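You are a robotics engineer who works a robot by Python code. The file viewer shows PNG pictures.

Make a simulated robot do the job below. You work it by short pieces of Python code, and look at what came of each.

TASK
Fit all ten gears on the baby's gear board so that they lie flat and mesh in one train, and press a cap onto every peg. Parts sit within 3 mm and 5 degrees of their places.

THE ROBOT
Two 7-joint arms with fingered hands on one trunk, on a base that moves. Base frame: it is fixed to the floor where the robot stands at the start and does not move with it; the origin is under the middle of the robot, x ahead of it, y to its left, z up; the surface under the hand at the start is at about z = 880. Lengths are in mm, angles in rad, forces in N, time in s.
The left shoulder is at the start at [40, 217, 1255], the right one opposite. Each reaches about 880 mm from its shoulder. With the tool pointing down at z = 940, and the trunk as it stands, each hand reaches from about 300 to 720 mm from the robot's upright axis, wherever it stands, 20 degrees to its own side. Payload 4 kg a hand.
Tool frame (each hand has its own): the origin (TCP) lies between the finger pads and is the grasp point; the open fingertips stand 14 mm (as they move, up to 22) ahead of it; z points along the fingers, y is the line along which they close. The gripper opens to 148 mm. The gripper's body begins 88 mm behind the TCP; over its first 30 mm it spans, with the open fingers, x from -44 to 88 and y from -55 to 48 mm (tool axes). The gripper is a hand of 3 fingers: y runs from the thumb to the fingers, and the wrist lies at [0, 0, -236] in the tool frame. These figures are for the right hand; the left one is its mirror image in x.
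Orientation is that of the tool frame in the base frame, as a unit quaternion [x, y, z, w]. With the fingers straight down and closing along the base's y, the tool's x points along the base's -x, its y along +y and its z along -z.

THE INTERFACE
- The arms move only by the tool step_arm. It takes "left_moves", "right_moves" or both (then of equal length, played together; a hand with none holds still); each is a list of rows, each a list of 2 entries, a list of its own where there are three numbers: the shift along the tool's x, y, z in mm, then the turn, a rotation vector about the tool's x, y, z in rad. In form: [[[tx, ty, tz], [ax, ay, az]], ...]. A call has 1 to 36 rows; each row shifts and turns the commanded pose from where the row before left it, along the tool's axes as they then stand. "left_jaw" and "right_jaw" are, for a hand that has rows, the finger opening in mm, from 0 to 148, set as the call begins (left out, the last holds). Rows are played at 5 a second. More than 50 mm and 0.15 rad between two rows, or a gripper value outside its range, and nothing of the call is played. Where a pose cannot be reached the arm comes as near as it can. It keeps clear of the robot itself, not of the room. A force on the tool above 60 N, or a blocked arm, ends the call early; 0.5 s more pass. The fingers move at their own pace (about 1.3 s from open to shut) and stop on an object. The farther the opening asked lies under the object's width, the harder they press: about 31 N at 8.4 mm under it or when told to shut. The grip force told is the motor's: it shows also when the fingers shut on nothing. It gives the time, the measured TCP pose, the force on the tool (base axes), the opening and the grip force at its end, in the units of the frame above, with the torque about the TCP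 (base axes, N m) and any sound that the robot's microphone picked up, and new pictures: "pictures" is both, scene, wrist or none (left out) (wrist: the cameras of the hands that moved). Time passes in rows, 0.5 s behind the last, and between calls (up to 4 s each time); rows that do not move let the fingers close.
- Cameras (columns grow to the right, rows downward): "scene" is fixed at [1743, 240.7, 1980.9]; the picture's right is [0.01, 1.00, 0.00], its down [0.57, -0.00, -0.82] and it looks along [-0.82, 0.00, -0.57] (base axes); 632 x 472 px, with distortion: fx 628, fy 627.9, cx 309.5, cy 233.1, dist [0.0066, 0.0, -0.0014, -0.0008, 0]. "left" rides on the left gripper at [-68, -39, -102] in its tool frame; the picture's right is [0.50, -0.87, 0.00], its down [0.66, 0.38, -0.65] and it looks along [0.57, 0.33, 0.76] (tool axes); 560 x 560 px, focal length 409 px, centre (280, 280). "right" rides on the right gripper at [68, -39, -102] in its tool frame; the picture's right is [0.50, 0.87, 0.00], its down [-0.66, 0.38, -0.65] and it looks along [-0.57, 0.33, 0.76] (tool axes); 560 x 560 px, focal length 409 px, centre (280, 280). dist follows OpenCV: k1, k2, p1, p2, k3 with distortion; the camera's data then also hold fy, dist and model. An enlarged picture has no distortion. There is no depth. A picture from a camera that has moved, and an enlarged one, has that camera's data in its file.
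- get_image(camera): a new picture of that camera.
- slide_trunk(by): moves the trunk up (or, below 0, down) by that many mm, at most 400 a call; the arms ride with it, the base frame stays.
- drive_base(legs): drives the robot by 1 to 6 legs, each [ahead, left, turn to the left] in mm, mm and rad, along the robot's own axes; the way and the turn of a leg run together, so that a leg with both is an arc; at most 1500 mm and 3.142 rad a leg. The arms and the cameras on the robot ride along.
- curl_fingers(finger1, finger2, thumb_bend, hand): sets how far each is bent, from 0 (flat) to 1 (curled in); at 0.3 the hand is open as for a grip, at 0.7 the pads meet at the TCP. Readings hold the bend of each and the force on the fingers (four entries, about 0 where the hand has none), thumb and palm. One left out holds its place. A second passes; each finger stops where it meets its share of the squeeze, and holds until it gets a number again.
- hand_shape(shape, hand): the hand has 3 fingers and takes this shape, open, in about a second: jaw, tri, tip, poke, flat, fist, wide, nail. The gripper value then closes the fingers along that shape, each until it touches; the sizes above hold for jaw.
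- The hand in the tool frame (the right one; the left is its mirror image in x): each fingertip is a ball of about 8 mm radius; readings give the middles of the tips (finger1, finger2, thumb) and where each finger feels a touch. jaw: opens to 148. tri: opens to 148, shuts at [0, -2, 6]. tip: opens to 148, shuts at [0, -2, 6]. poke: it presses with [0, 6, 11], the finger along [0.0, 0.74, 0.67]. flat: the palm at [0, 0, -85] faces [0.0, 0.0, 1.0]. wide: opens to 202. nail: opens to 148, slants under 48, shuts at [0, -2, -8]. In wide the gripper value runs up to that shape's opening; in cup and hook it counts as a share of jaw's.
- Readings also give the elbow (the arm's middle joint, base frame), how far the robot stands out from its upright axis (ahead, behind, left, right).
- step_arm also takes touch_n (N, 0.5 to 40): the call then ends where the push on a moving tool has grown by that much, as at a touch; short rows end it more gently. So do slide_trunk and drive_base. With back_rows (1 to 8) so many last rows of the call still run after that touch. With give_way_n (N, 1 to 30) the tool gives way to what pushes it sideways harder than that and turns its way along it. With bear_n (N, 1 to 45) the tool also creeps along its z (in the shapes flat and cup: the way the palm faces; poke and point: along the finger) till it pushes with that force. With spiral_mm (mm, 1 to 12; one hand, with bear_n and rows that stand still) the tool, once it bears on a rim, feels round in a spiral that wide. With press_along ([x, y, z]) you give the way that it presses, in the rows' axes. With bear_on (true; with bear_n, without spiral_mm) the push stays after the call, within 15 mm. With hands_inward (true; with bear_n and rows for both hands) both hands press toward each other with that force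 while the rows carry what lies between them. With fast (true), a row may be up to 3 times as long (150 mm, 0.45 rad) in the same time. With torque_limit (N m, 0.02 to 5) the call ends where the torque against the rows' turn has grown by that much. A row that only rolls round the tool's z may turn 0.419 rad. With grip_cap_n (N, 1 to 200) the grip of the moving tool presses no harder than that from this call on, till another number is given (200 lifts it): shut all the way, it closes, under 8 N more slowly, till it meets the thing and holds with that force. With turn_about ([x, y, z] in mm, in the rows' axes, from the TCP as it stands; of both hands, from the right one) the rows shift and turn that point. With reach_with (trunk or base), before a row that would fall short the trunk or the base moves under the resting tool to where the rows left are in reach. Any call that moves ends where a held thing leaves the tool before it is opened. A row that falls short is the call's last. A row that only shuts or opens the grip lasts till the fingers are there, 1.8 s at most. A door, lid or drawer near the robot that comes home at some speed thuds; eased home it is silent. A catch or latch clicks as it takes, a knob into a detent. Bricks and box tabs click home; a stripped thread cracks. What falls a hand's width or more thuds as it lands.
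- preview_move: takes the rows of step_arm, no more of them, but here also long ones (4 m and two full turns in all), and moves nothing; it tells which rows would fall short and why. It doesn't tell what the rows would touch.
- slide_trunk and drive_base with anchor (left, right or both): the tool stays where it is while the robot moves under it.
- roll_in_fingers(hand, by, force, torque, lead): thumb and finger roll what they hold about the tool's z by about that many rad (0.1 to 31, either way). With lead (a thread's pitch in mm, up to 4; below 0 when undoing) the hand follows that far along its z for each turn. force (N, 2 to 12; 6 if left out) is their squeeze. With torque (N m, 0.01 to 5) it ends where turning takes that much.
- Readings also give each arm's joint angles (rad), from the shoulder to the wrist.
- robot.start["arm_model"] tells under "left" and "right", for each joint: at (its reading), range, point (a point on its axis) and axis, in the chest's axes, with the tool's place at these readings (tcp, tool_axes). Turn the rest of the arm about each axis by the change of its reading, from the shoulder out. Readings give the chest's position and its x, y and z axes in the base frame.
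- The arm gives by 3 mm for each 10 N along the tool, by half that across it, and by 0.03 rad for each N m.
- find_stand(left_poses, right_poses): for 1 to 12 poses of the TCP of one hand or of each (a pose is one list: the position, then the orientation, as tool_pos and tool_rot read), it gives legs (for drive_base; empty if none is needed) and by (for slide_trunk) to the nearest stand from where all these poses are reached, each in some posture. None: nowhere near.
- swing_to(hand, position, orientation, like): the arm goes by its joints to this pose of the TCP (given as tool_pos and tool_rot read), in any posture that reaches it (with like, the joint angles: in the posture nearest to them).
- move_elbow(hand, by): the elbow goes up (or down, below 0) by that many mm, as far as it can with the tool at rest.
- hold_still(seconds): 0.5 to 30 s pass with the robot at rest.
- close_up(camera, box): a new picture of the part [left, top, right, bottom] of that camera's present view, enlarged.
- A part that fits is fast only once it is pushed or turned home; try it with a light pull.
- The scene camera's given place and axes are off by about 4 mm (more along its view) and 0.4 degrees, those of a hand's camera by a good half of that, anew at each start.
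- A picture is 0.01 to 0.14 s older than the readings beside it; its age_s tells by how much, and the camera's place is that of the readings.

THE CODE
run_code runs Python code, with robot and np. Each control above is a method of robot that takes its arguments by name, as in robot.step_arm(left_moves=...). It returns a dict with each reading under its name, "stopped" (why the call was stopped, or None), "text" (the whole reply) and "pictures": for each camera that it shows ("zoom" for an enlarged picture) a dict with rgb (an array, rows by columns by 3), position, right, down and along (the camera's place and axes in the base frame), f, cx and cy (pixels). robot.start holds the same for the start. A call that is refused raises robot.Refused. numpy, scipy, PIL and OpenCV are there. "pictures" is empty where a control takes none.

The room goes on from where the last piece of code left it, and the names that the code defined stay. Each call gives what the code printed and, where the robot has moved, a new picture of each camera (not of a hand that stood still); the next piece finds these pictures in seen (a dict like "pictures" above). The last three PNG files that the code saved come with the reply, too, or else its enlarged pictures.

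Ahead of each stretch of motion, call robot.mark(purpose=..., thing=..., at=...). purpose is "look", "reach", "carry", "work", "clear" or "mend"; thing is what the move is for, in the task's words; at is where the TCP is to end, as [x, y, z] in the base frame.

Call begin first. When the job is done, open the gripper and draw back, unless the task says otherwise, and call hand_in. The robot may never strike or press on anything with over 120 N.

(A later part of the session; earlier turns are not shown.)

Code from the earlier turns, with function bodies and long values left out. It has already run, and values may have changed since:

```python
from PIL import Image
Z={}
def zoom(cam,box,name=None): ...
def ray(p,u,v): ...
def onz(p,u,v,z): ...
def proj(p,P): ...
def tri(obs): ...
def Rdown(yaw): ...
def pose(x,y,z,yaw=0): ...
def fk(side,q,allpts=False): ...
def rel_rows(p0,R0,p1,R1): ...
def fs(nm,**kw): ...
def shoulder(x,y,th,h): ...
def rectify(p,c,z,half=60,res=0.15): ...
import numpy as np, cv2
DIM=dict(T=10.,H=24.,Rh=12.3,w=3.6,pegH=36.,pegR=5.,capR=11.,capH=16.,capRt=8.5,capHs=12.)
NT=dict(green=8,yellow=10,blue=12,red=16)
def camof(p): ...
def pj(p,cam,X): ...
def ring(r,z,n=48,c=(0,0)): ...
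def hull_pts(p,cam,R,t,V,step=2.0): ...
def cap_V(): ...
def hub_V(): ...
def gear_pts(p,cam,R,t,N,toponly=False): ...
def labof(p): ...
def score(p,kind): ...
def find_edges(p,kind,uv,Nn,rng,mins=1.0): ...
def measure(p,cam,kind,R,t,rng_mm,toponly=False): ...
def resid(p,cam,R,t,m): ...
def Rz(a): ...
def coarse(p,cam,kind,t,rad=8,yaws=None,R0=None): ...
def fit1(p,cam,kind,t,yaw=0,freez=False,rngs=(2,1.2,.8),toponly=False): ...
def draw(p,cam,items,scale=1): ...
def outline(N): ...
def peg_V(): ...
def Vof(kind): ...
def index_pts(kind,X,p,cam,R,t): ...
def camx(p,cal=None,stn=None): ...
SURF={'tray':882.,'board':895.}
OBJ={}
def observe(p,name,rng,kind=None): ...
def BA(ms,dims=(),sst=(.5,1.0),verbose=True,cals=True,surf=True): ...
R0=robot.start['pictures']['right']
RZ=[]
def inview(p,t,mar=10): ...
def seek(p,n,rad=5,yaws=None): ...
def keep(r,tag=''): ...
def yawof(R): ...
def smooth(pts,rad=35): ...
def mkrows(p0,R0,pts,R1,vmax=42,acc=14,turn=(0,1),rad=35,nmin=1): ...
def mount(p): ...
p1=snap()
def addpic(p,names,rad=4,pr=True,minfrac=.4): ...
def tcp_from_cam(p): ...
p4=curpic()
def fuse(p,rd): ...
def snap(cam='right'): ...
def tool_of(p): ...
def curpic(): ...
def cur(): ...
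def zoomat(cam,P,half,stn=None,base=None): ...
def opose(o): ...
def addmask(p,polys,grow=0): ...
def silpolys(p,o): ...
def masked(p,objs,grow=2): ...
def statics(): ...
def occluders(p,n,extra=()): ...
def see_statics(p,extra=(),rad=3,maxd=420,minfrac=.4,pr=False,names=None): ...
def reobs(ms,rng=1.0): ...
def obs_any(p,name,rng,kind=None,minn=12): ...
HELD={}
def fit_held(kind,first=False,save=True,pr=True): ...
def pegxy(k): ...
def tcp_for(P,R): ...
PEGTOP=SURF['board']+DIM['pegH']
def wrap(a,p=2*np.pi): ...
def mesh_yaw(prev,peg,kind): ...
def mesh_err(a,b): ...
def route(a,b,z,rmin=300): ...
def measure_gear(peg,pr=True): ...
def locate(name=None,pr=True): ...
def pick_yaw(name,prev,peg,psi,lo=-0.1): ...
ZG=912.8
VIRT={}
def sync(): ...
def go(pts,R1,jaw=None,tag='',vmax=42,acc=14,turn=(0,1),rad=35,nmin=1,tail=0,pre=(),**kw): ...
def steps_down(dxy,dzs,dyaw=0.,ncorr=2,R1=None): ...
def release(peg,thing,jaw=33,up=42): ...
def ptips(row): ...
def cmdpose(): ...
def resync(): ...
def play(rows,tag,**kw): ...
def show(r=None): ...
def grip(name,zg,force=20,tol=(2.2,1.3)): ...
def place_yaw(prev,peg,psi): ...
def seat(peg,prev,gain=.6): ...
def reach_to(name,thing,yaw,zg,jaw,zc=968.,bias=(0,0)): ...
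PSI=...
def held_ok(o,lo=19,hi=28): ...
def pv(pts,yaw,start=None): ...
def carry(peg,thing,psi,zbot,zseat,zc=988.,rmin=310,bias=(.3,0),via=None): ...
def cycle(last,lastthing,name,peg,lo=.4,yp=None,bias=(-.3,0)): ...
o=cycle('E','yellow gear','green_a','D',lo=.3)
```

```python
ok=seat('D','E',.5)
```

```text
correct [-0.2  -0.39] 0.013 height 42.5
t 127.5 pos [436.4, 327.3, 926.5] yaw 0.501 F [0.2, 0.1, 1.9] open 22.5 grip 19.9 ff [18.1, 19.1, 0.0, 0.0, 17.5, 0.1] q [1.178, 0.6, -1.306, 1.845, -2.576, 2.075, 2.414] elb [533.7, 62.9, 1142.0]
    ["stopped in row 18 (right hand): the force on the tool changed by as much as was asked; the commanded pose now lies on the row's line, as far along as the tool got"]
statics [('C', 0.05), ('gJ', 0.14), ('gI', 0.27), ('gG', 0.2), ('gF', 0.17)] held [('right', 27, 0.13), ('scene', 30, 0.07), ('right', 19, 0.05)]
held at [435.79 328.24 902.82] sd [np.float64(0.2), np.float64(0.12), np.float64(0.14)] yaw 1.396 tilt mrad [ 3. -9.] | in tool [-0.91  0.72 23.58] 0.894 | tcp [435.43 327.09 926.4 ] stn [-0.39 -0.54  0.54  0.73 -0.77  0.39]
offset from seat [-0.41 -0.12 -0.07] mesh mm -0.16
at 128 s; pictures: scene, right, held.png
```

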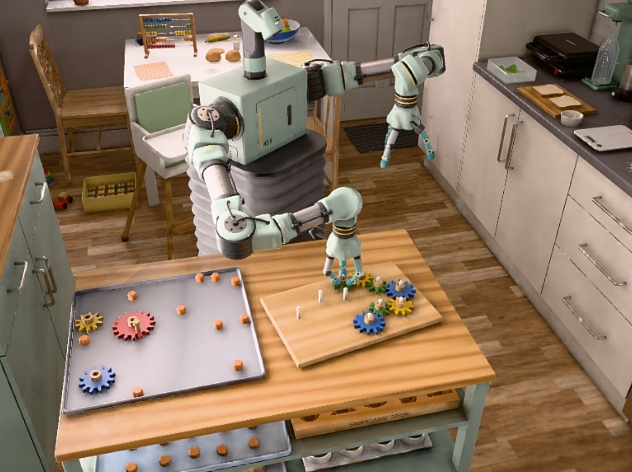

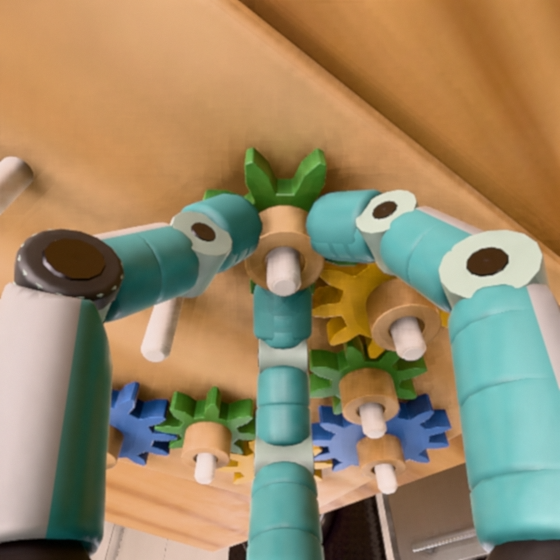

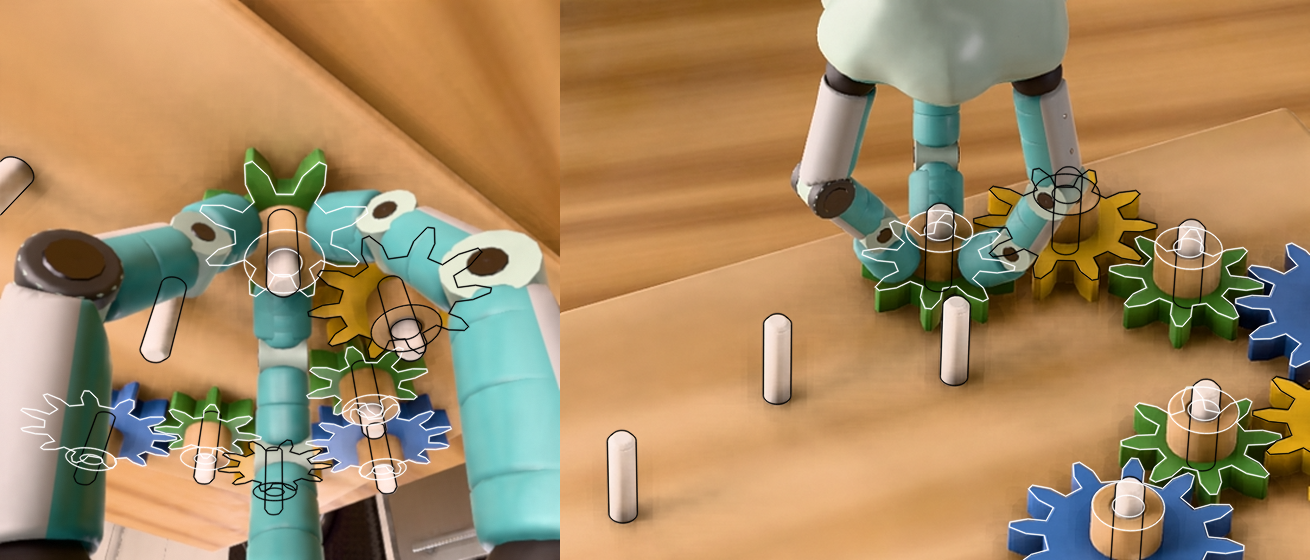

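```python
o=cycle('D','green gear','yellow_b','C',lo=.75)
```

```text
t 130.2 pos [435.1, 327.5, 969.2] yaw 0.501 F [0.2, -0.3, -0.4] open 31.5 grip 0.1 ff [0.1, 0.0, 0.1, 0.0, 0.0, 0.0] q [1.262, 0.607, -1.293, 1.878, -2.531, 2.15, 2.403] elb [540.8, 67.1, 1171.5]
gear D off peg [-0.3  -0.64] yaw 1.402 was 1.396 rms 0.09 48 53
pick yaw 0.155
t 135.2 pos [565.1, -320.3, 912.7] yaw 0.154 F [0.6, -0.8, -0.3] open 36.6 grip 0.1 ff [0.0, 0.0, 0.0, 0.1, 0.0, 0.0] q [1.031, 2.117, -1.826, 1.735, -1.611, 0.969, 1.517] elb [358.2, -365.2, 1334.8]
seen [('blue_c', 0.19), ('c7', 0.16)] tcp [ 565.76 -320.15  912.78] stn [ 0.86 -0.03  0.72  0.51 -1.58 -0.26]
   part - tcp [-0.16  0.13]
   actual-cmd [ 0.16 -0.13 -0.32]
t 136.3 pos [565.1, -320.3, 912.7] yaw 0.154 F [0.5, 0.3, 0.1] open 21.8 grip 19.3 ff [17.1, 17.4, 0.1, 0.0, 17.3, 0.0] q [1.031, 2.117, -1.826, 1.735, -1.611, 0.969, 1.517] elb [359.2, -366.0, 1333.2]
statics [('blue_c', 0.19), ('c7', 0.18)] held [('right', 43, 0.11), ('scene', 51, 0.1), ('right', 28, 0.08)]
held at [ 565.58 -319.34  888.77] sd [np.float64(0.17), np.float64(0.13), np.float64(0.14)] yaw 0.251 tilt mrad [-12.  -5.] | in tool [ 0.24  0.59 23.89] 0.097 | tcp [ 565.96 -319.92  912.67] stn [ 1.01  0.19  0.57  0.68 -1.91 -0.41]
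gear D off peg [-0.33 -0.64] yaw 1.402 was 1.402 rms 0.08 47 53
t 141.7 pos [490.4, 330.8, 969.9] yaw 1.094 F [-0.6, -0.1, 0.4] open 21.8 grip 20.0 ff [18.7, 18.7, 0.0, 0.0, 16.6, 0.1] q [1.276, 0.646, -1.274, 1.737, -2.527, 2.128, 1.642] elb [546.5, 57.2, 1172.3]
statics [('gH', 0.08), ('gD', 0.15)] held [('right', 39, 0.1), ('scene', 47, 0.1), ('right', 27, 0.08)]
held at [489.13 330.61 944.49] sd [np.float64(0.19), np.float64(0.13), np.float64(0.19)] yaw 1.206 tilt mrad [-12.  -4.] | in tool [-0.32  1.3  24.81] 0.112 | tcp [490.06 329.68 969.3 ] stn [ 0.2  -0.91 -0.21 -1.07 -0.28  0.13]
offset from peg top [-0.8  -1.14  5.95] actual-cmd [-0.21 -2.02 -1.14]
at 142 s; pictures: scene, right, held.png
```

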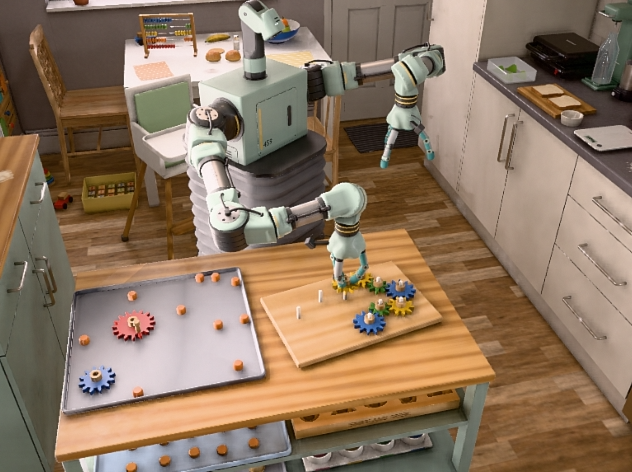

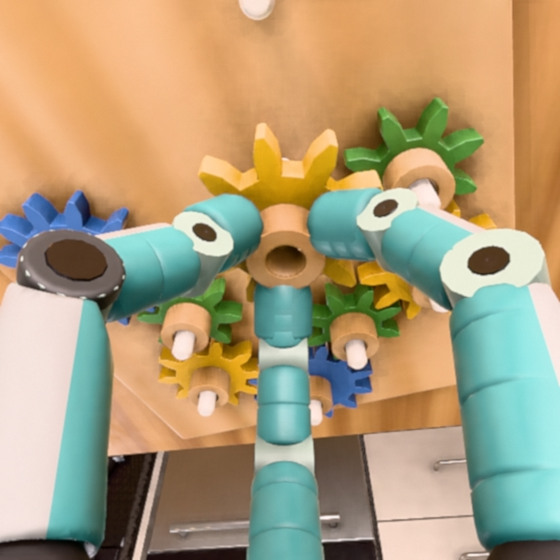

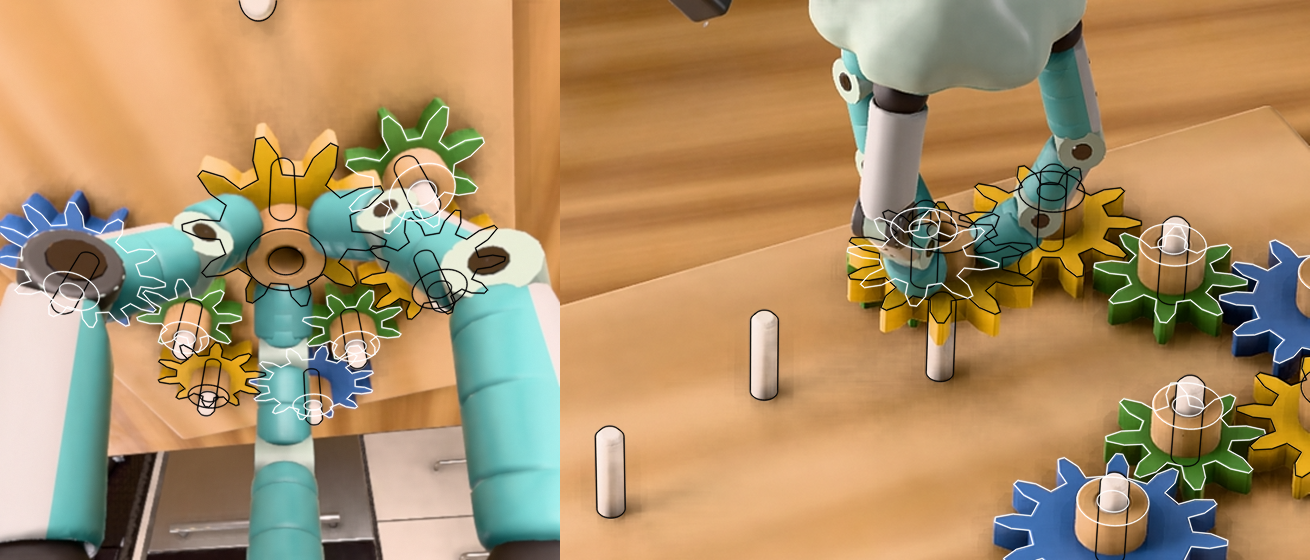

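```python
def seat(peg,prev,gain=.6):
    o=OBJ[HELD['name']];k=o['kind'];d=(pegxy(peg)-opose(o)[1][:2])*gain;h=o['z']-SURF['board']
    dy=wrap(mesh_yaw(prev,peg,k)-o['yaw'],2*np.pi/NT[k]);print('correct',d,round(dy,3),'height',round(h,1))
    a=h-DIM['pegH'];n=3 if a>4 else 1
    dz=[(a-1)/n]*n+[2,2,3,4.5,4.5,4.5,3,2.5,2.5,3.5,2.5,1.5,1.2,1.2,1.2]
    r=play(steps_down(d,dz,dy,ncorr=min(2,n)),'down '+peg,touch_n=4)
    o=fit_held(k);off=opose(o)[1]-[*pegxy(peg),SURF['board']]
    print('offset from seat',off,'mesh mm',round(wrap(mesh_yaw(prev,peg,k)-o['yaw'],2*np.pi/NT[k])*3*NT[k],2))
    if abs(off[2])<1.5: OBJ['g'+peg]=dict(kind=k,x=o['x'],y=o['y'],yaw=o['yaw'],on='board');return True
    return False
ok=seat('C','D',.8)
```

```text
correct [0.64 0.92] -0.015 height 41.6
t 146.0 pos [490.9, 332.4, 927.9] yaw 1.078 F [1.3, -1.8, 1.5] open 21.2 grip 19.6 ff [18.0, 19.0, 0.0, 0.1, 16.6, 0.0] q [1.196, 0.63, -1.278, 1.696, -2.559, 2.053, 1.669] elb [539.2, 55.3, 1147.9]
    ["stopped in row 18 (right hand): the force on the tool changed by as much as was asked; the commanded pose now lies on the row's line, as far along as the tool got"]
statics [('gI', 0.16), ('gF', 0.29), ('gD', 0.14)] held [('right', 52, 0.09), ('scene', 43, 0.09), ('right', 31, 0.06)]
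held at [489.75 332.2  902.85] sd [np.float64(0.15), np.float64(0.11), np.float64(0.15)] yaw 1.205 tilt mrad [-5.  1.] | in tool [-0.05  1.17 24.43] 0.126 | tcp [490.7  331.61 927.28] stn [-0.19 -0.68  0.12 -0.32  0.26  0.53]
offset from seat [-0.18  0.45 -0.04] mesh mm -0.43
at 146 s; pictures: scene, right, held.png
```

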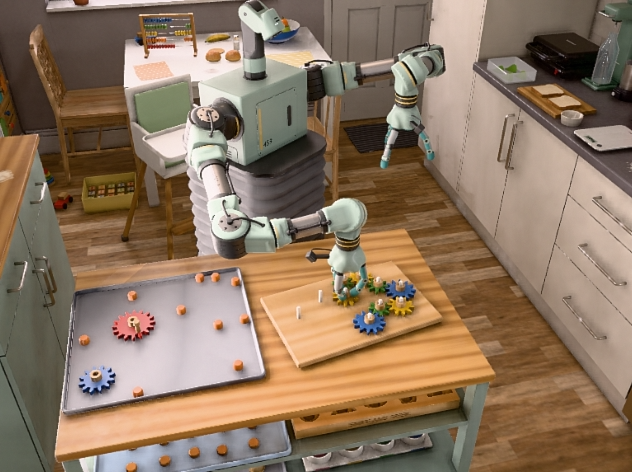

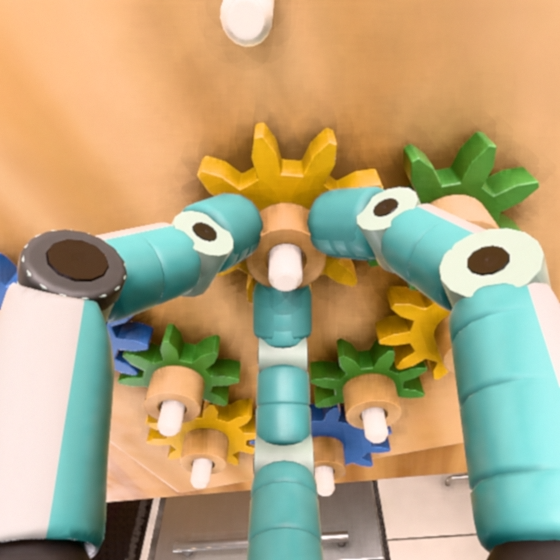

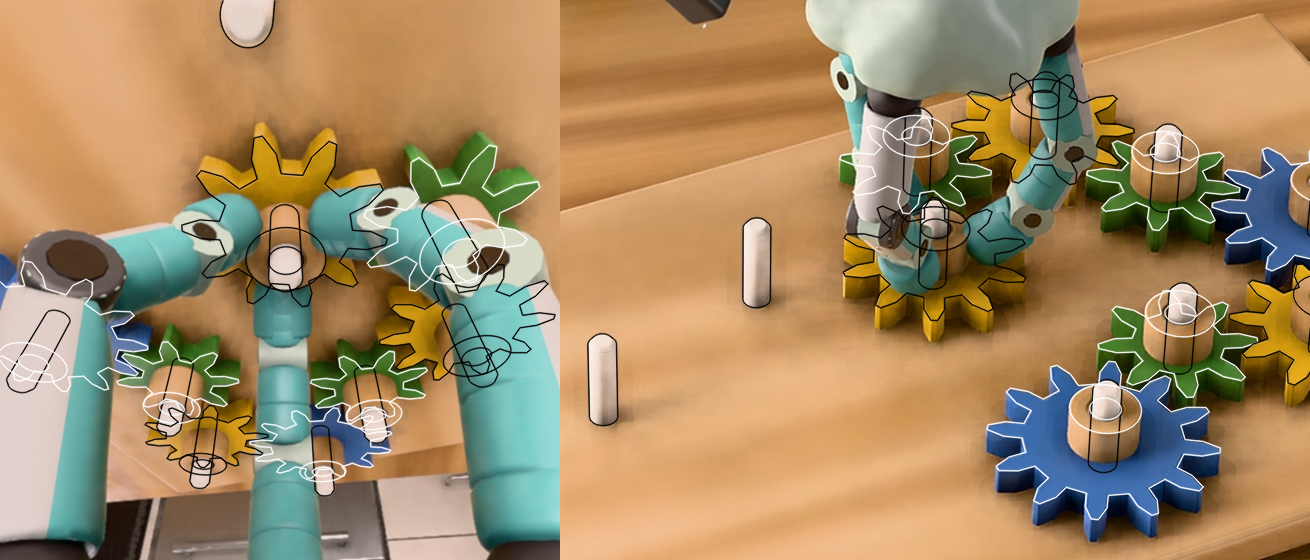

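```python
o=cycle('C','yellow gear','blue_c','B',lo=.0,bias=(0,.5))
```

```text
t 148.8 pos [490.6, 332.9, 968.7] yaw 1.078 F [-0.7, -0.4, -0.2] open 34.1 grip 0.1 ff [0.0, 0.1, 0.1, 0.1, 0.0, 0.0] q [1.281, 0.639, -1.279, 1.723, -2.522, 2.124, 1.653] elb [549.7, 61.5, 1174.8]
gear C off peg [-0.11  0.58] yaw 1.201 was 1.205 rms 0.12 57 81
pick yaw -0.224
t 153.8 pos [756.8, -247.1, 911.1] yaw -0.22 F [-0.6, -0.3, -0.1] open 38.8 grip 0.0 ff [0.0, 0.0, 0.1, 0.0, 0.0, 0.0] q [0.646, 1.613, -1.155, 1.0, -1.644, 1.379, 1.593] elb [492.1, -268.6, 1252.2]
seen [('blue_c', 0.11)] tcp [ 755.96 -246.2   912.04] stn [-0.01  0.61  0.25  0.32 -0.02  0.02]
   part - tcp [-0.01 -0.97]
   actual-cmd [ 0.01  0.97 -1.06]
t 155.0 pos [756.5, -247.2, 911.1] yaw -0.22 F [-0.3, -0.4, -0.7] open 23.2 grip 19.8 ff [17.2, 18.1, 0.0, 0.0, 17.7, 0.0] q [0.646, 1.613, -1.155, 1.002, -1.642, 1.379, 1.595] elb [492.1, -268.6, 1252.2]
statics [] held [('right', 76, 0.11), ('scene', 73, 0.1), ('right', 31, 0.1)]
held at [ 755.1  -246.19  888.25] sd [np.float64(0.5), np.float64(0.27), np.float64(0.54)] yaw 0.486 tilt mrad [ 5. 16.] | in tool [ 0.63  0.28 23.17] 0.707 | tcp [ 755.71 -246.49  911.42] stn [ 0.06  0.4  -0.35  0.14  0.02  0.01]
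gear C off peg [-0.1   0.58] yaw 1.201 was 1.201 rms 0.12 63 81
t 159.9 pos [499.1, 266.3, 970.0] yaw 0.14 F [0.7, 0.3, 0.5] open 23.3 grip 19.8 ff [15.1, 18.6, 0.0, 0.0, 18.0, 0.1] q [1.141, 0.789, -1.108, 1.913, -2.625, 2.264, 2.501] elb [552.5, -4.3, 1150.3]
statics [('A', 0.09), ('gJ', 0.12), ('gI', 0.33), ('gD', 0.13)] held [('right', 80, 0.16), ('scene', 70, 0.1), ('right', 31, 0.08)]
held at [498.32 266.69 945.31] sd [np.float64(0.14), np.float64(0.1), np.float64(0.13)] yaw 0.828 tilt mrad [-1. 25.] | in tool [-0.16  0.31 23.89] 0.687 | tcp [498.29 266.34 969.2 ] stn [-0.38 -0.34 -0.86 -0.7   0.22  1.54]
offset from peg top [-1.49  0.11  6.77] actual-cmd [-2.18 -0.55 -0.52]
at 160 s; pictures: scene, right, held.png
```

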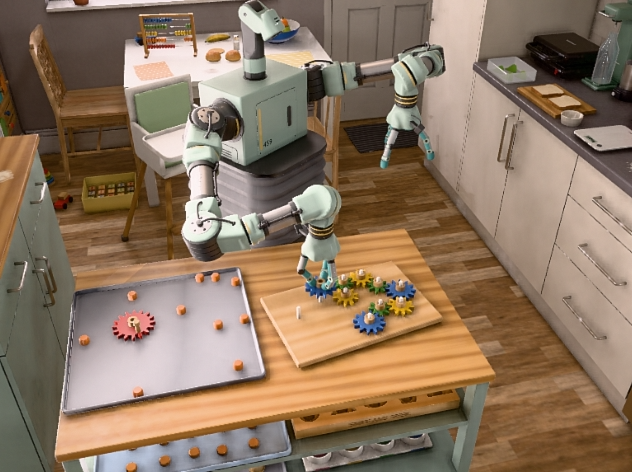

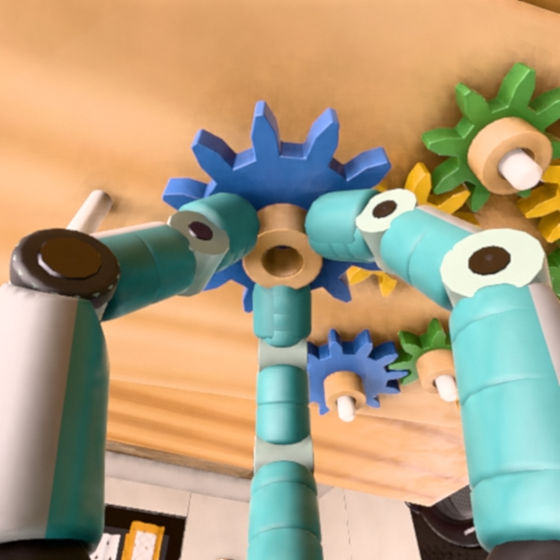

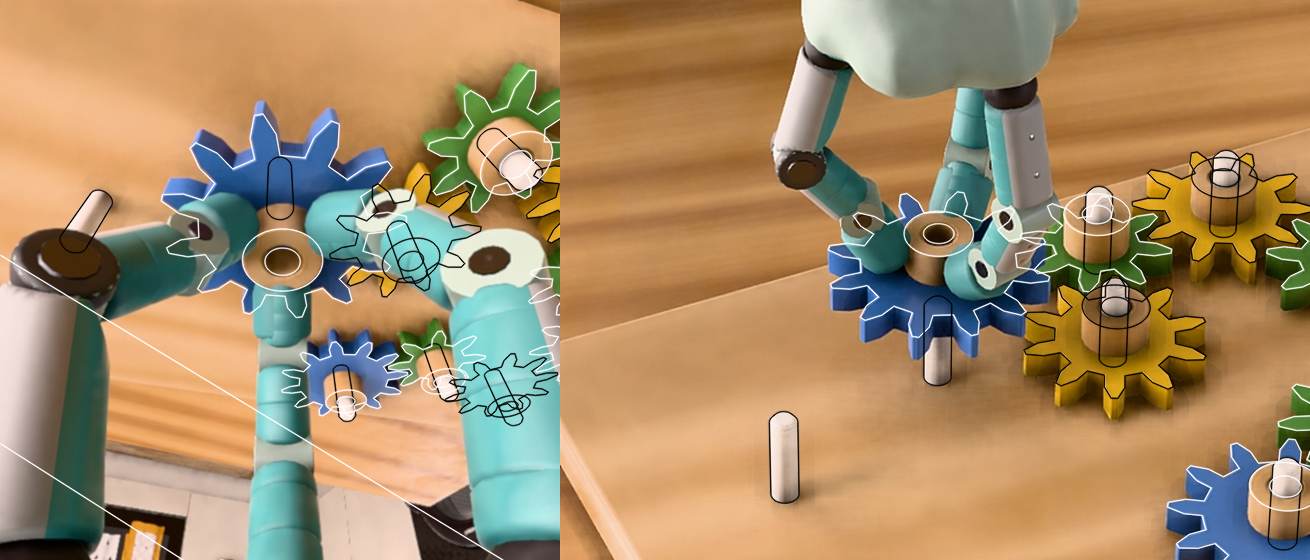

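```python
ok=seat('B','C',.6)
# crank knob of the red gear, from the start pictures
a=Z['s_t3'];a['cam']='scene';a['stn']=None;b=Z['r_red'];b['cam']='right';b['stn']='r0';b['_c']=R0['_c'] if isinstance(R0,dict) else None
def cpic(p):
    R,t=camx(p);q=dict(position=t,right=R[:,0],down=R[:,1],along=R[:,2],f=p['f'],cx=p['cx']-.5,cy=p['cy']-.5);return q
K,res=tri([(cpic(a),418,262),(cpic(b),244,513)]);d=K[:2]-[OBJ['red']['x'],OBJ['red']['y']]
print(K,res,np.linalg.norm(d),np.degrees(np.arctan2(d[1],d[0])))
```

```text
correct [ 0.89 -0.07] 0.017 height 42.4
t 164.2 pos [500.9, 265.4, 927.3] yaw 0.156 F [-1.3, 0.4, 3.2] open 23.6 grip 20.2 ff [15.9, 18.8, 0.0, 0.0, 18.9, 0.0] q [1.052, 0.778, -1.114, 1.88, -2.66, 2.173, 2.503] elb [546.4, -9.7, 1125.8]
    ["stopped in row 18 (right hand): the force on the tool changed by as much as was asked; the commanded pose now lies on the row's line, as far along as the tool got"]
statics [('gJ', 0.17), ('gI', 0.25)] held [('right', 78, 0.13), ('scene', 67, 0.1), ('right', 32, 0.07)]
held at [500.46 266.36 902.98] sd [np.float64(0.2), np.float64(0.12), np.float64(0.17)] yaw 0.854 tilt mrad [-2. -5.] | in tool [-0.23  0.04 23.63] 0.697 | tcp [500.19 266.35 926.61] stn [-0.62 -0.56  0.06  0.72 -0.57  0.54]
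offset from seat [ 0.65 -0.21  0.09] mesh mm -0.29
[ 602.62 -186.49  928.81] [np.float64(0.24036474617715653), np.float64(0.24036474617727904)] 31.90999044097426 33.7720996925084
at 164 s; pictures: scene, right, held.png
```

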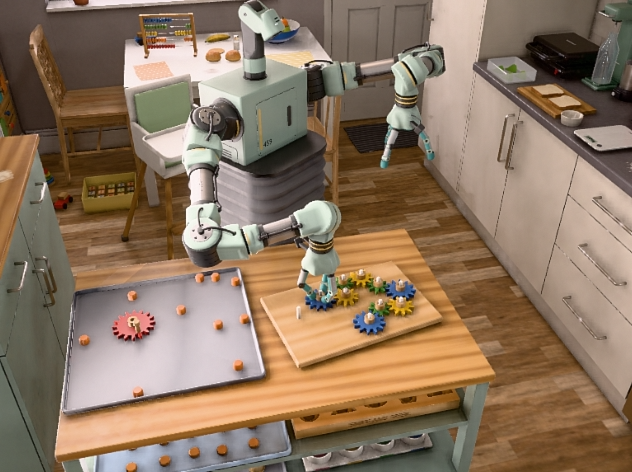

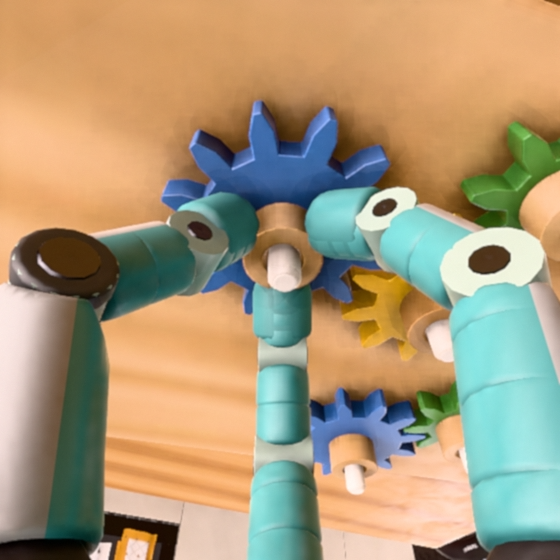

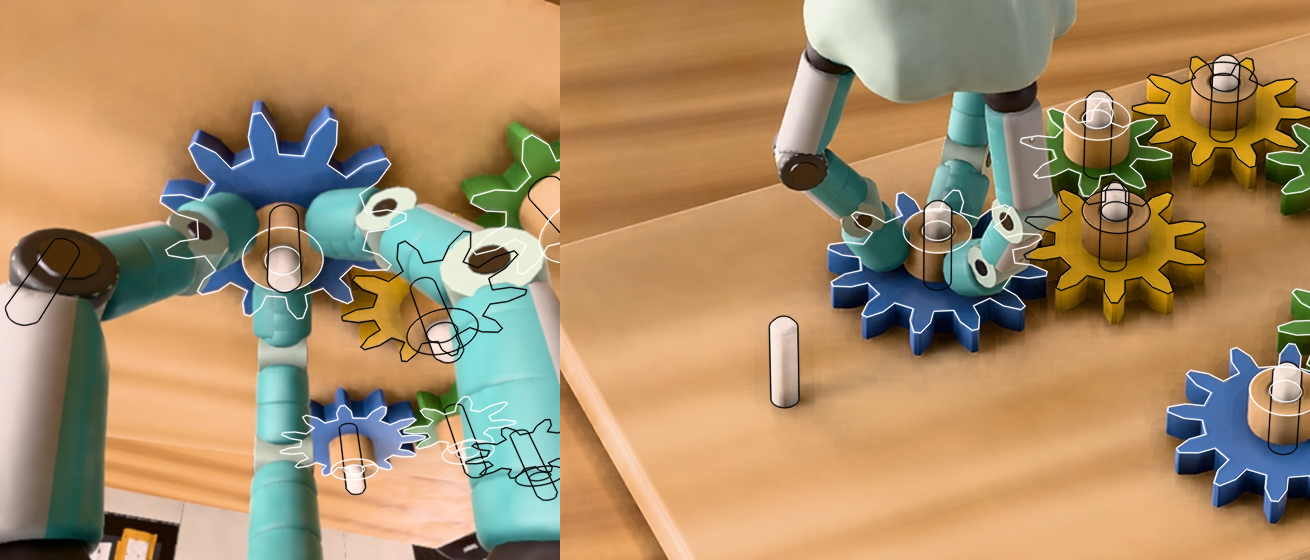

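```python
PSI['A']=np.radians(60)
o=cycle('B','blue gear','red','A',yp=np.radians(60),bias=(.5,0))
```

```text
t 166.9 pos [501.6, 266.3, 968.0] yaw 0.156 F [1.2, 0.3, -0.1] open 33.1 grip 0.1 ff [0.0, 0.0, 0.0, 0.0, 0.0, 0.1] q [1.145, 0.792, -1.117, 1.909, -2.623, 2.257, 2.487] elb [551.7, -4.3, 1150.3]
gear B off peg [ 0.57 -0.2 ] yaw 0.854 was 0.854 rms 0.11 85 105
pick yaw 1.047
t 170.5 pos [574.7, -203.4, 914.8] yaw 1.047 F [0.3, -0.6, 0.3] open 38.7 grip 0.1 ff [0.1, 0.0, 0.0, 0.0, 0.0, 0.1] q [0.852, 1.991, -1.567, 1.958, -1.81, 0.997, 1.079] elb [407.7, -336.8, 1334.2]
seen [('red', 0.12), ('c4', 0.24)] tcp [ 575.01 -203.3   913.67] stn [ 0.68  0.37 -0.28  0.16 -0.52 -0.71]
   part - tcp [ 1.09 -0.93]
   actual-cmd [-1.09  0.93  0.57]
t 172.2 pos [575.2, -203.3, 914.5] yaw 1.047 F [0.2, -0.4, 0.1] open 24.3 grip 19.8 ff [16.7, 15.9, 0.1, 0.1, 16.3, 0.1] q [0.85, 1.99, -1.567, 1.958, -1.81, 0.997, 1.08] elb [407.7, -336.8, 1334.2]
statics [('c4', 0.22)] held [('right', 122, 0.09), ('scene', 101, 0.1), ('right', 30, 0.08)]
held at [ 575.23 -203.6   888.96] sd [np.float64(0.19), np.float64(0.13), np.float64(0.18)] yaw 0.182 tilt mrad [17.  3.] | in tool [ 0.46  0.19 24.25] -0.865 | tcp [ 575.64 -203.26  913.2 ] stn [ 0.89  0.31 -0.5   0.63 -0.35 -0.04]
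gear B off peg [ 0.6  -0.18] yaw 0.853 was 0.854 rms 0.1 98 105
t 175.7 pos [563.3, 212.6, 973.1] yaw 1.12 F [-0.1, 0.1, -0.6] open 24.2 grip 20.0 ff [17.2, 15.4, 0.0, 0.0, 18.7, 0.1] q [1.119, 0.965, -1.063, 1.864, -2.555, 2.19, 1.358] elb [559.3, -67.3, 1162.9]
statics [('gJ', 0.14), ('gG', 0.16), ('gF', 0.53), ('gC', 0.12)] held [('right', 124, 0.18), ('scene', 110, 0.1), ('right', 30, 0.07)]
held at [562.87 211.49 947.  ] sd [np.float64(0.23), np.float64(0.11), np.float64(0.2)] yaw 0.282 tilt mrad [22.  4.] | in tool [ 0.53 -0.07 24.7 ] -0.838 | tcp [563.   211.95 971.7 ] stn [-0.18 -0.2  -0.22 -0.96 -0.46 -0.13]
offset from peg top [0.06 0.46 8.46] actual-cmd [-0.69  0.59  0.91]
at 176 s; pictures: scene, right, held.png
```

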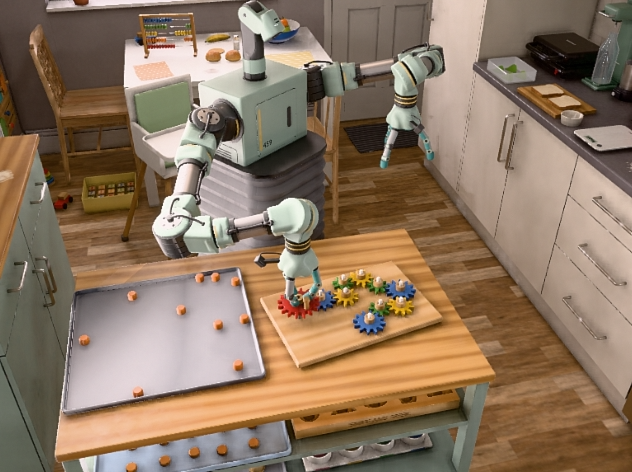

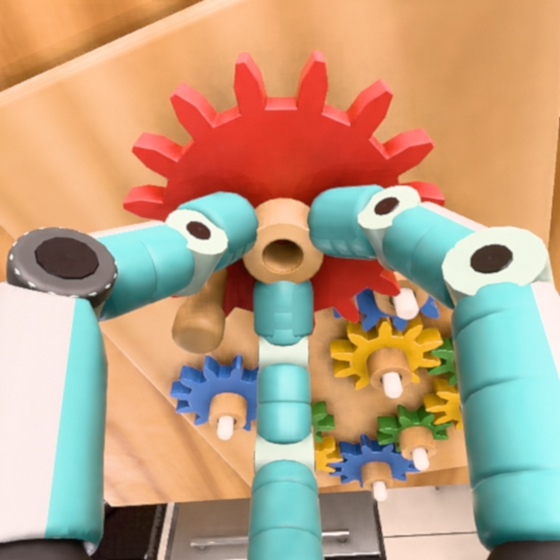

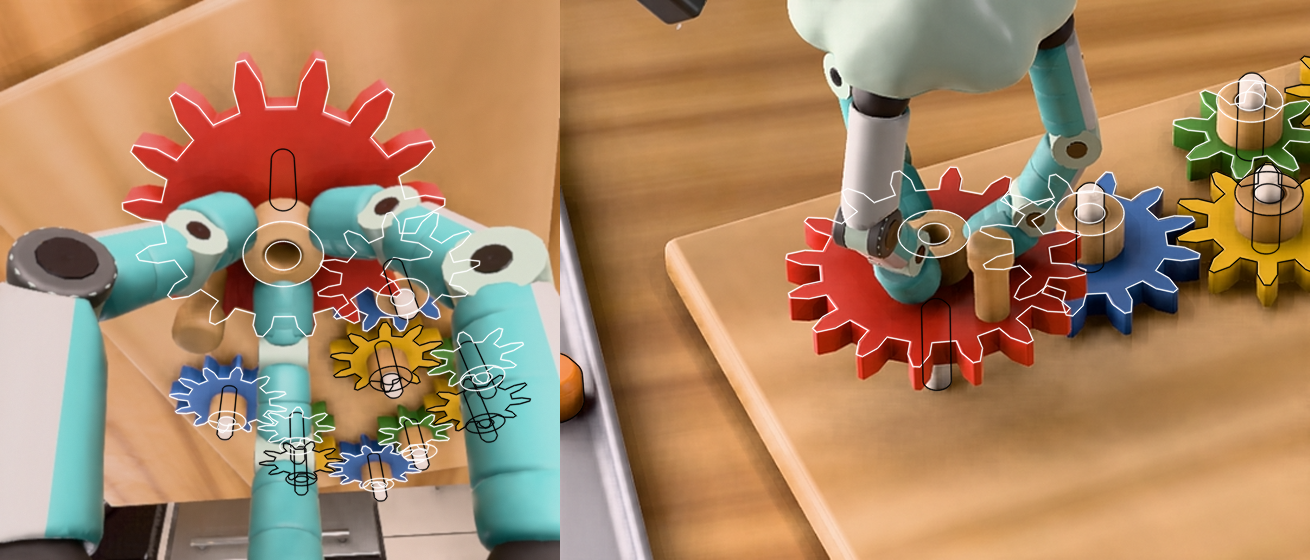

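```python
ok=seat('A','B',.4)
```

```text
correct [-0.02 -0.18] -0.026 height 44.1
t 179.9 pos [563.4, 212.3, 928.9] yaw 1.091 F [1.5, 0.8, 0.8] open 24.5 grip 20.2 ff [17.3, 15.6, 0.1, 0.0, 19.4, 0.0] q [1.011, 0.948, -1.051, 1.836, -2.58, 2.093, 1.412] elb [553.3, -68.9, 1139.2]
    ["stopped in row 18 (right hand): the force on the tool changed by as much as was asked; the commanded pose now lies on the row's line, as far along as the tool got"]
statics [('gJ', 0.18), ('gG', 0.29), ('gC', 0.19)] held [('right', 122, 0.11), ('scene', 108, 0.07), ('right', 32, 0.08)]
held at [562.63 210.92 902.86] sd [np.float64(0.21), np.float64(0.11), np.float64(0.18)] yaw 0.236 tilt mrad [ 1. -3.] | in tool [ 0.52 -0.35 24.67] -0.857 | tcp [562.54 211.53 927.53] stn [-0.29 -0.15 -0.18  0.07  0.85  1.02]
offset from seat [-0.19 -0.12 -0.03] mesh mm 0.96
at 180 s; pictures: scene, right, held.png
```

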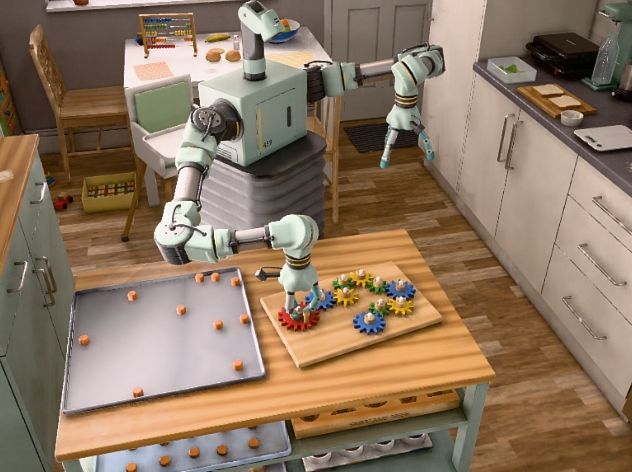

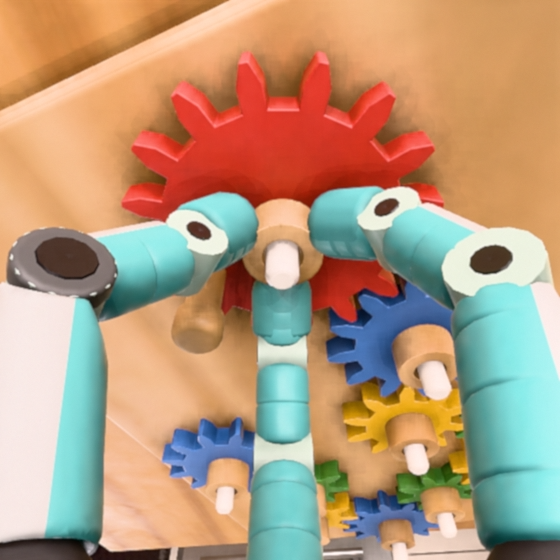

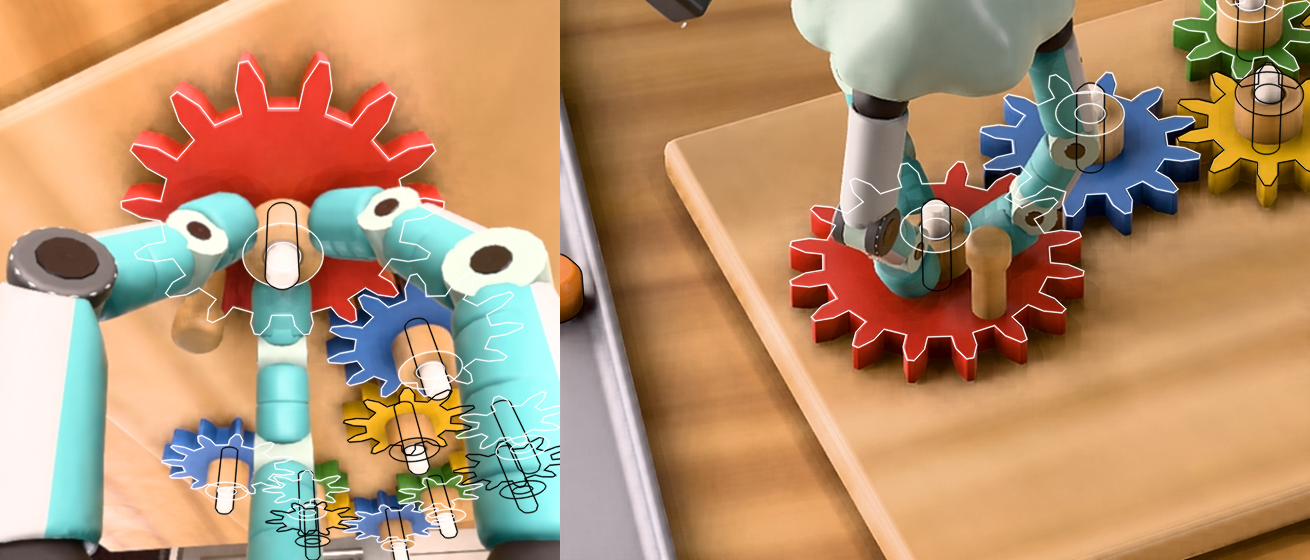

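```python
release('A','red gear');measure_gear('A')
sp=snap('scene')
p=zoom('scene',[50,255,280,425]);p['cam']='scene';p['stn']=None
def rect2(p,x0,x1,y0,y1,z,res):
    X,Y=np.meshgrid(np.arange(x0,x1,res),np.arange(y0,y1,res),indexing='ij')
    uv=pj(p,camx(p),np.stack([X,Y,np.full_like(X,z)],-1)).astype(np.float32)
    return cv2.remap(p['rgb'],uv[...,0],uv[...,1],cv2.INTER_CUBIC)
# rim corners seen in the start picture of the hand camera and in the scene
zc1=zoomat('scene',[360,30,895],70,base=sp);zc2=zoomat('scene',[740,110,895],70,base=sp)
im=rect2(p,320.,880.,-420.,170.,899.,.6)
for i in range(10):
    o=OBJ[f'c{i}'];cv2.circle(im,(int((o['y']+420)/.6),int((o['x']-320)/.6)),int(11.5/.6),(255,255,255),1);cv2.putText(im,f'c{i}',(int((o['y']+420)/.6)+20,int((o['x']-320)/.6)),0,.6,(255,255,255),1)
Image.fromarray(im).save('a.png');Image.fromarray(np.hstack([zc1['rgb'],zc2['rgb']])).save('b.png')
Image.fromarray(np.hstack([RZ[1]['rgb'],RZ[3]['rgb']])).save('c.png')
```

```text
t 182.3 pos [563.2, 212.1, 967.4] yaw 1.091 F [0.2, -0.1, -0.5] open 34.1 grip 0.0 ff [0.1, 0.0, 0.0, 0.1, 0.0, 0.0] q [1.112, 0.965, -1.063, 1.866, -2.553, 2.183, 1.388] elb [559.6, -65.3, 1163.0]
gear A off peg [-0.13 -0.19] yaw 0.237 was 0.236 rms 0.13 120 149
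at 182 s; pictures: scene, right, a.png, b.png, c.png
```

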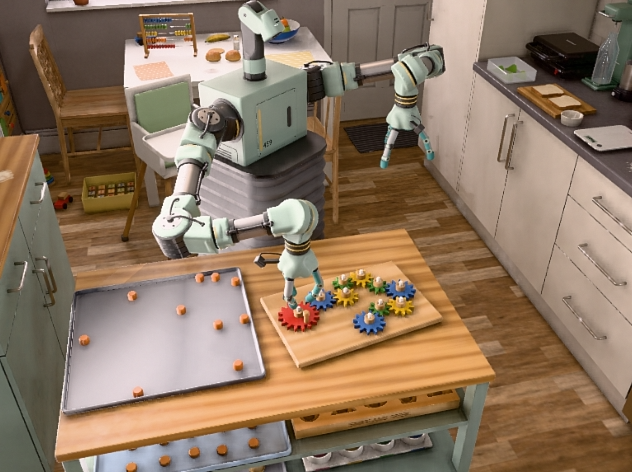

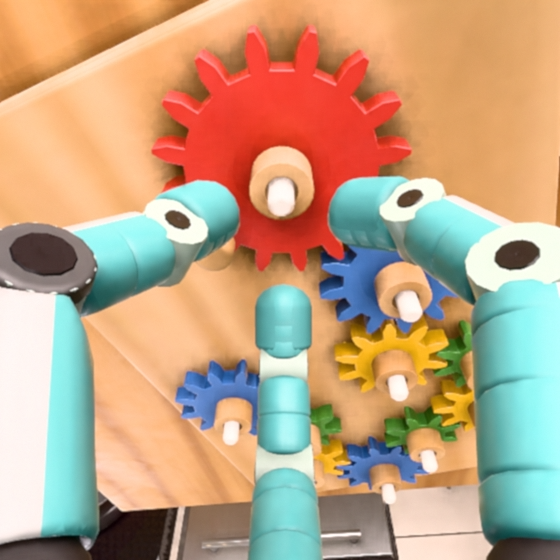

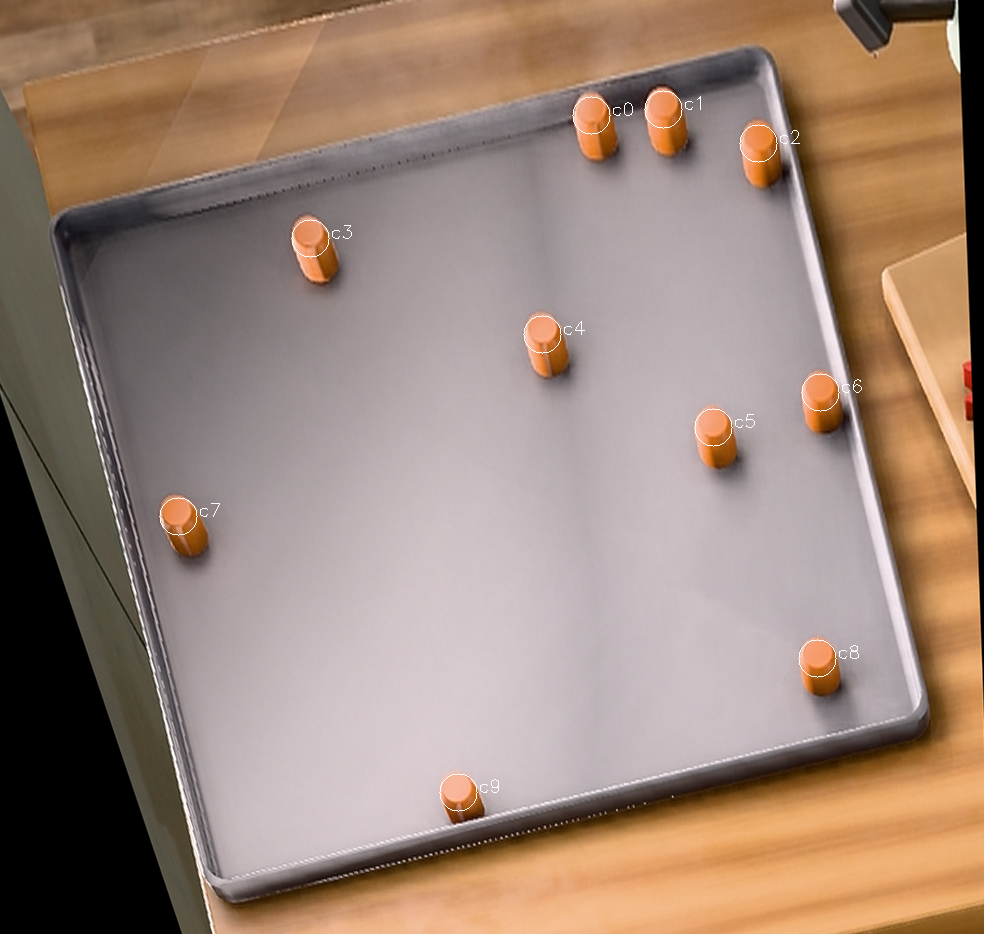

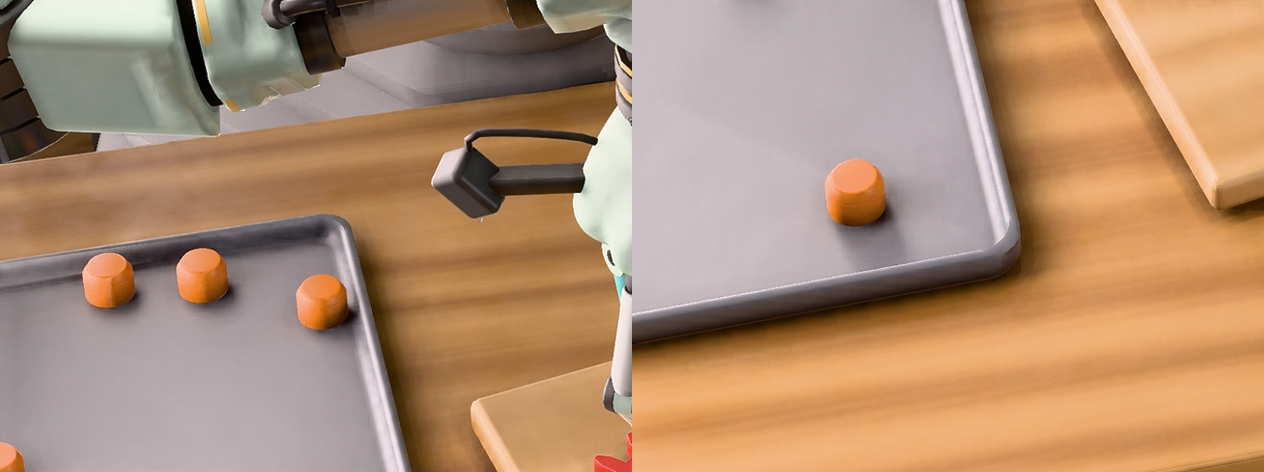

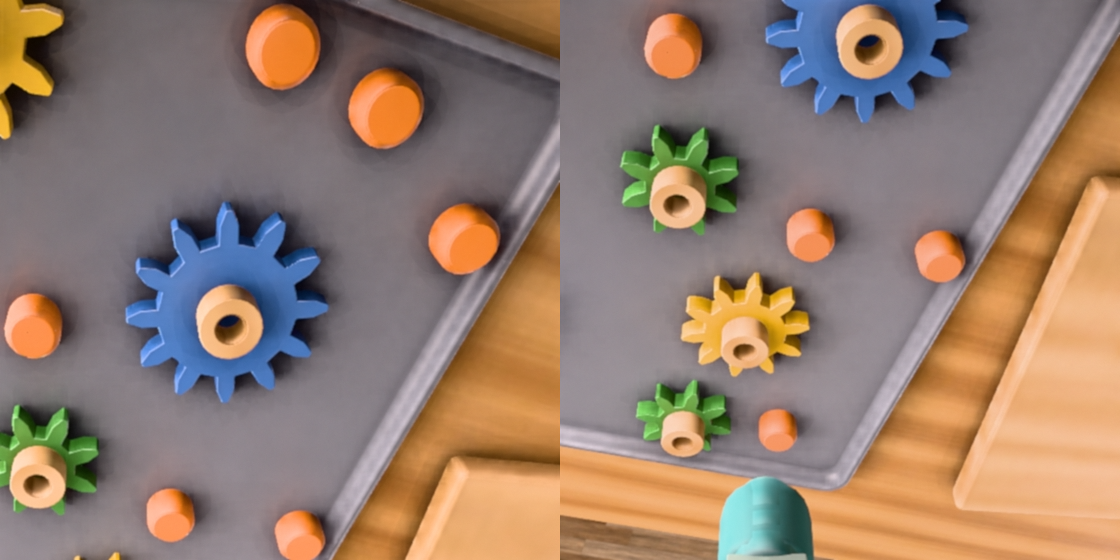

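```python
def strip(p,o,az,z,L=(-40,60),W=(-15,40),res=.1):
    n=np.array([np.cos(az),np.sin(az)]);t=np.array([-n[1],n[0]])
    A,B=np.meshgrid(np.arange(*W,res),np.arange(*L,res*2))
    XY=o+A[...,None]*n+B[...,None]*t
    uv=pj(p,camx(p),np.concatenate([XY,np.full(A.shape+(1,),z)],-1)).astype(np.float32)
    im=cv2.remap(p['rgb'],uv[...,0],uv[...,1],cv2.INTER_CUBIC)
    for k in range(W[0],W[1],5): cv2.line(im,(int((k-W[0])/res),0),(int((k-W[0])/res),14 if k%10 else 28),(255,255,0),1);cv2.putText(im,str(k),(int((k-W[0])/res)+2,40),0,.4,(255,255,0),1)
    c=camx(p)[1];print('cam offset',((c[:2]-o)@n).round(),'height',(c[2]-z).round())
    return im
az=np.radians(13.6+90)
c2=pegxy('c2');c6=pegxy('c6');c9=pegxy('c9')
zc3=zoomat('scene',[500,70,895],110,base=sp)
Image.fromarray(np.hstack([strip(zc3,c6,az,887,(0,100)),strip(RZ[1],c6,az,887,(0,100))])).save('a.png')
Image.fromarray(np.hstack([strip(p1,c2,az,887,(-80,20)),strip(p4,c2,az,887,(-80,20))])).save('b.png')
zc4=zoomat('scene',[800,-130,895],110,base=sp)
Image.fromarray(np.hstack([strip(zc4,c9,az-np.pi/2,887,(-50,50),(-15,55),.125),strip(RZ[2],c9,az-np.pi/2,887,(-50,50),(-15,55),.125)])).save('c.png')
```

```text
cam offset -115.0 height 1097.0
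cam offset -161.0 height 328.0
cam offset -102.0 height 170.0
cam offset -102.0 height 215.0
cam offset 1014.0 height 1097.0
cam offset -408.0 height 328.0
at 182 s; pictures: a.png, b.png, c.png
```

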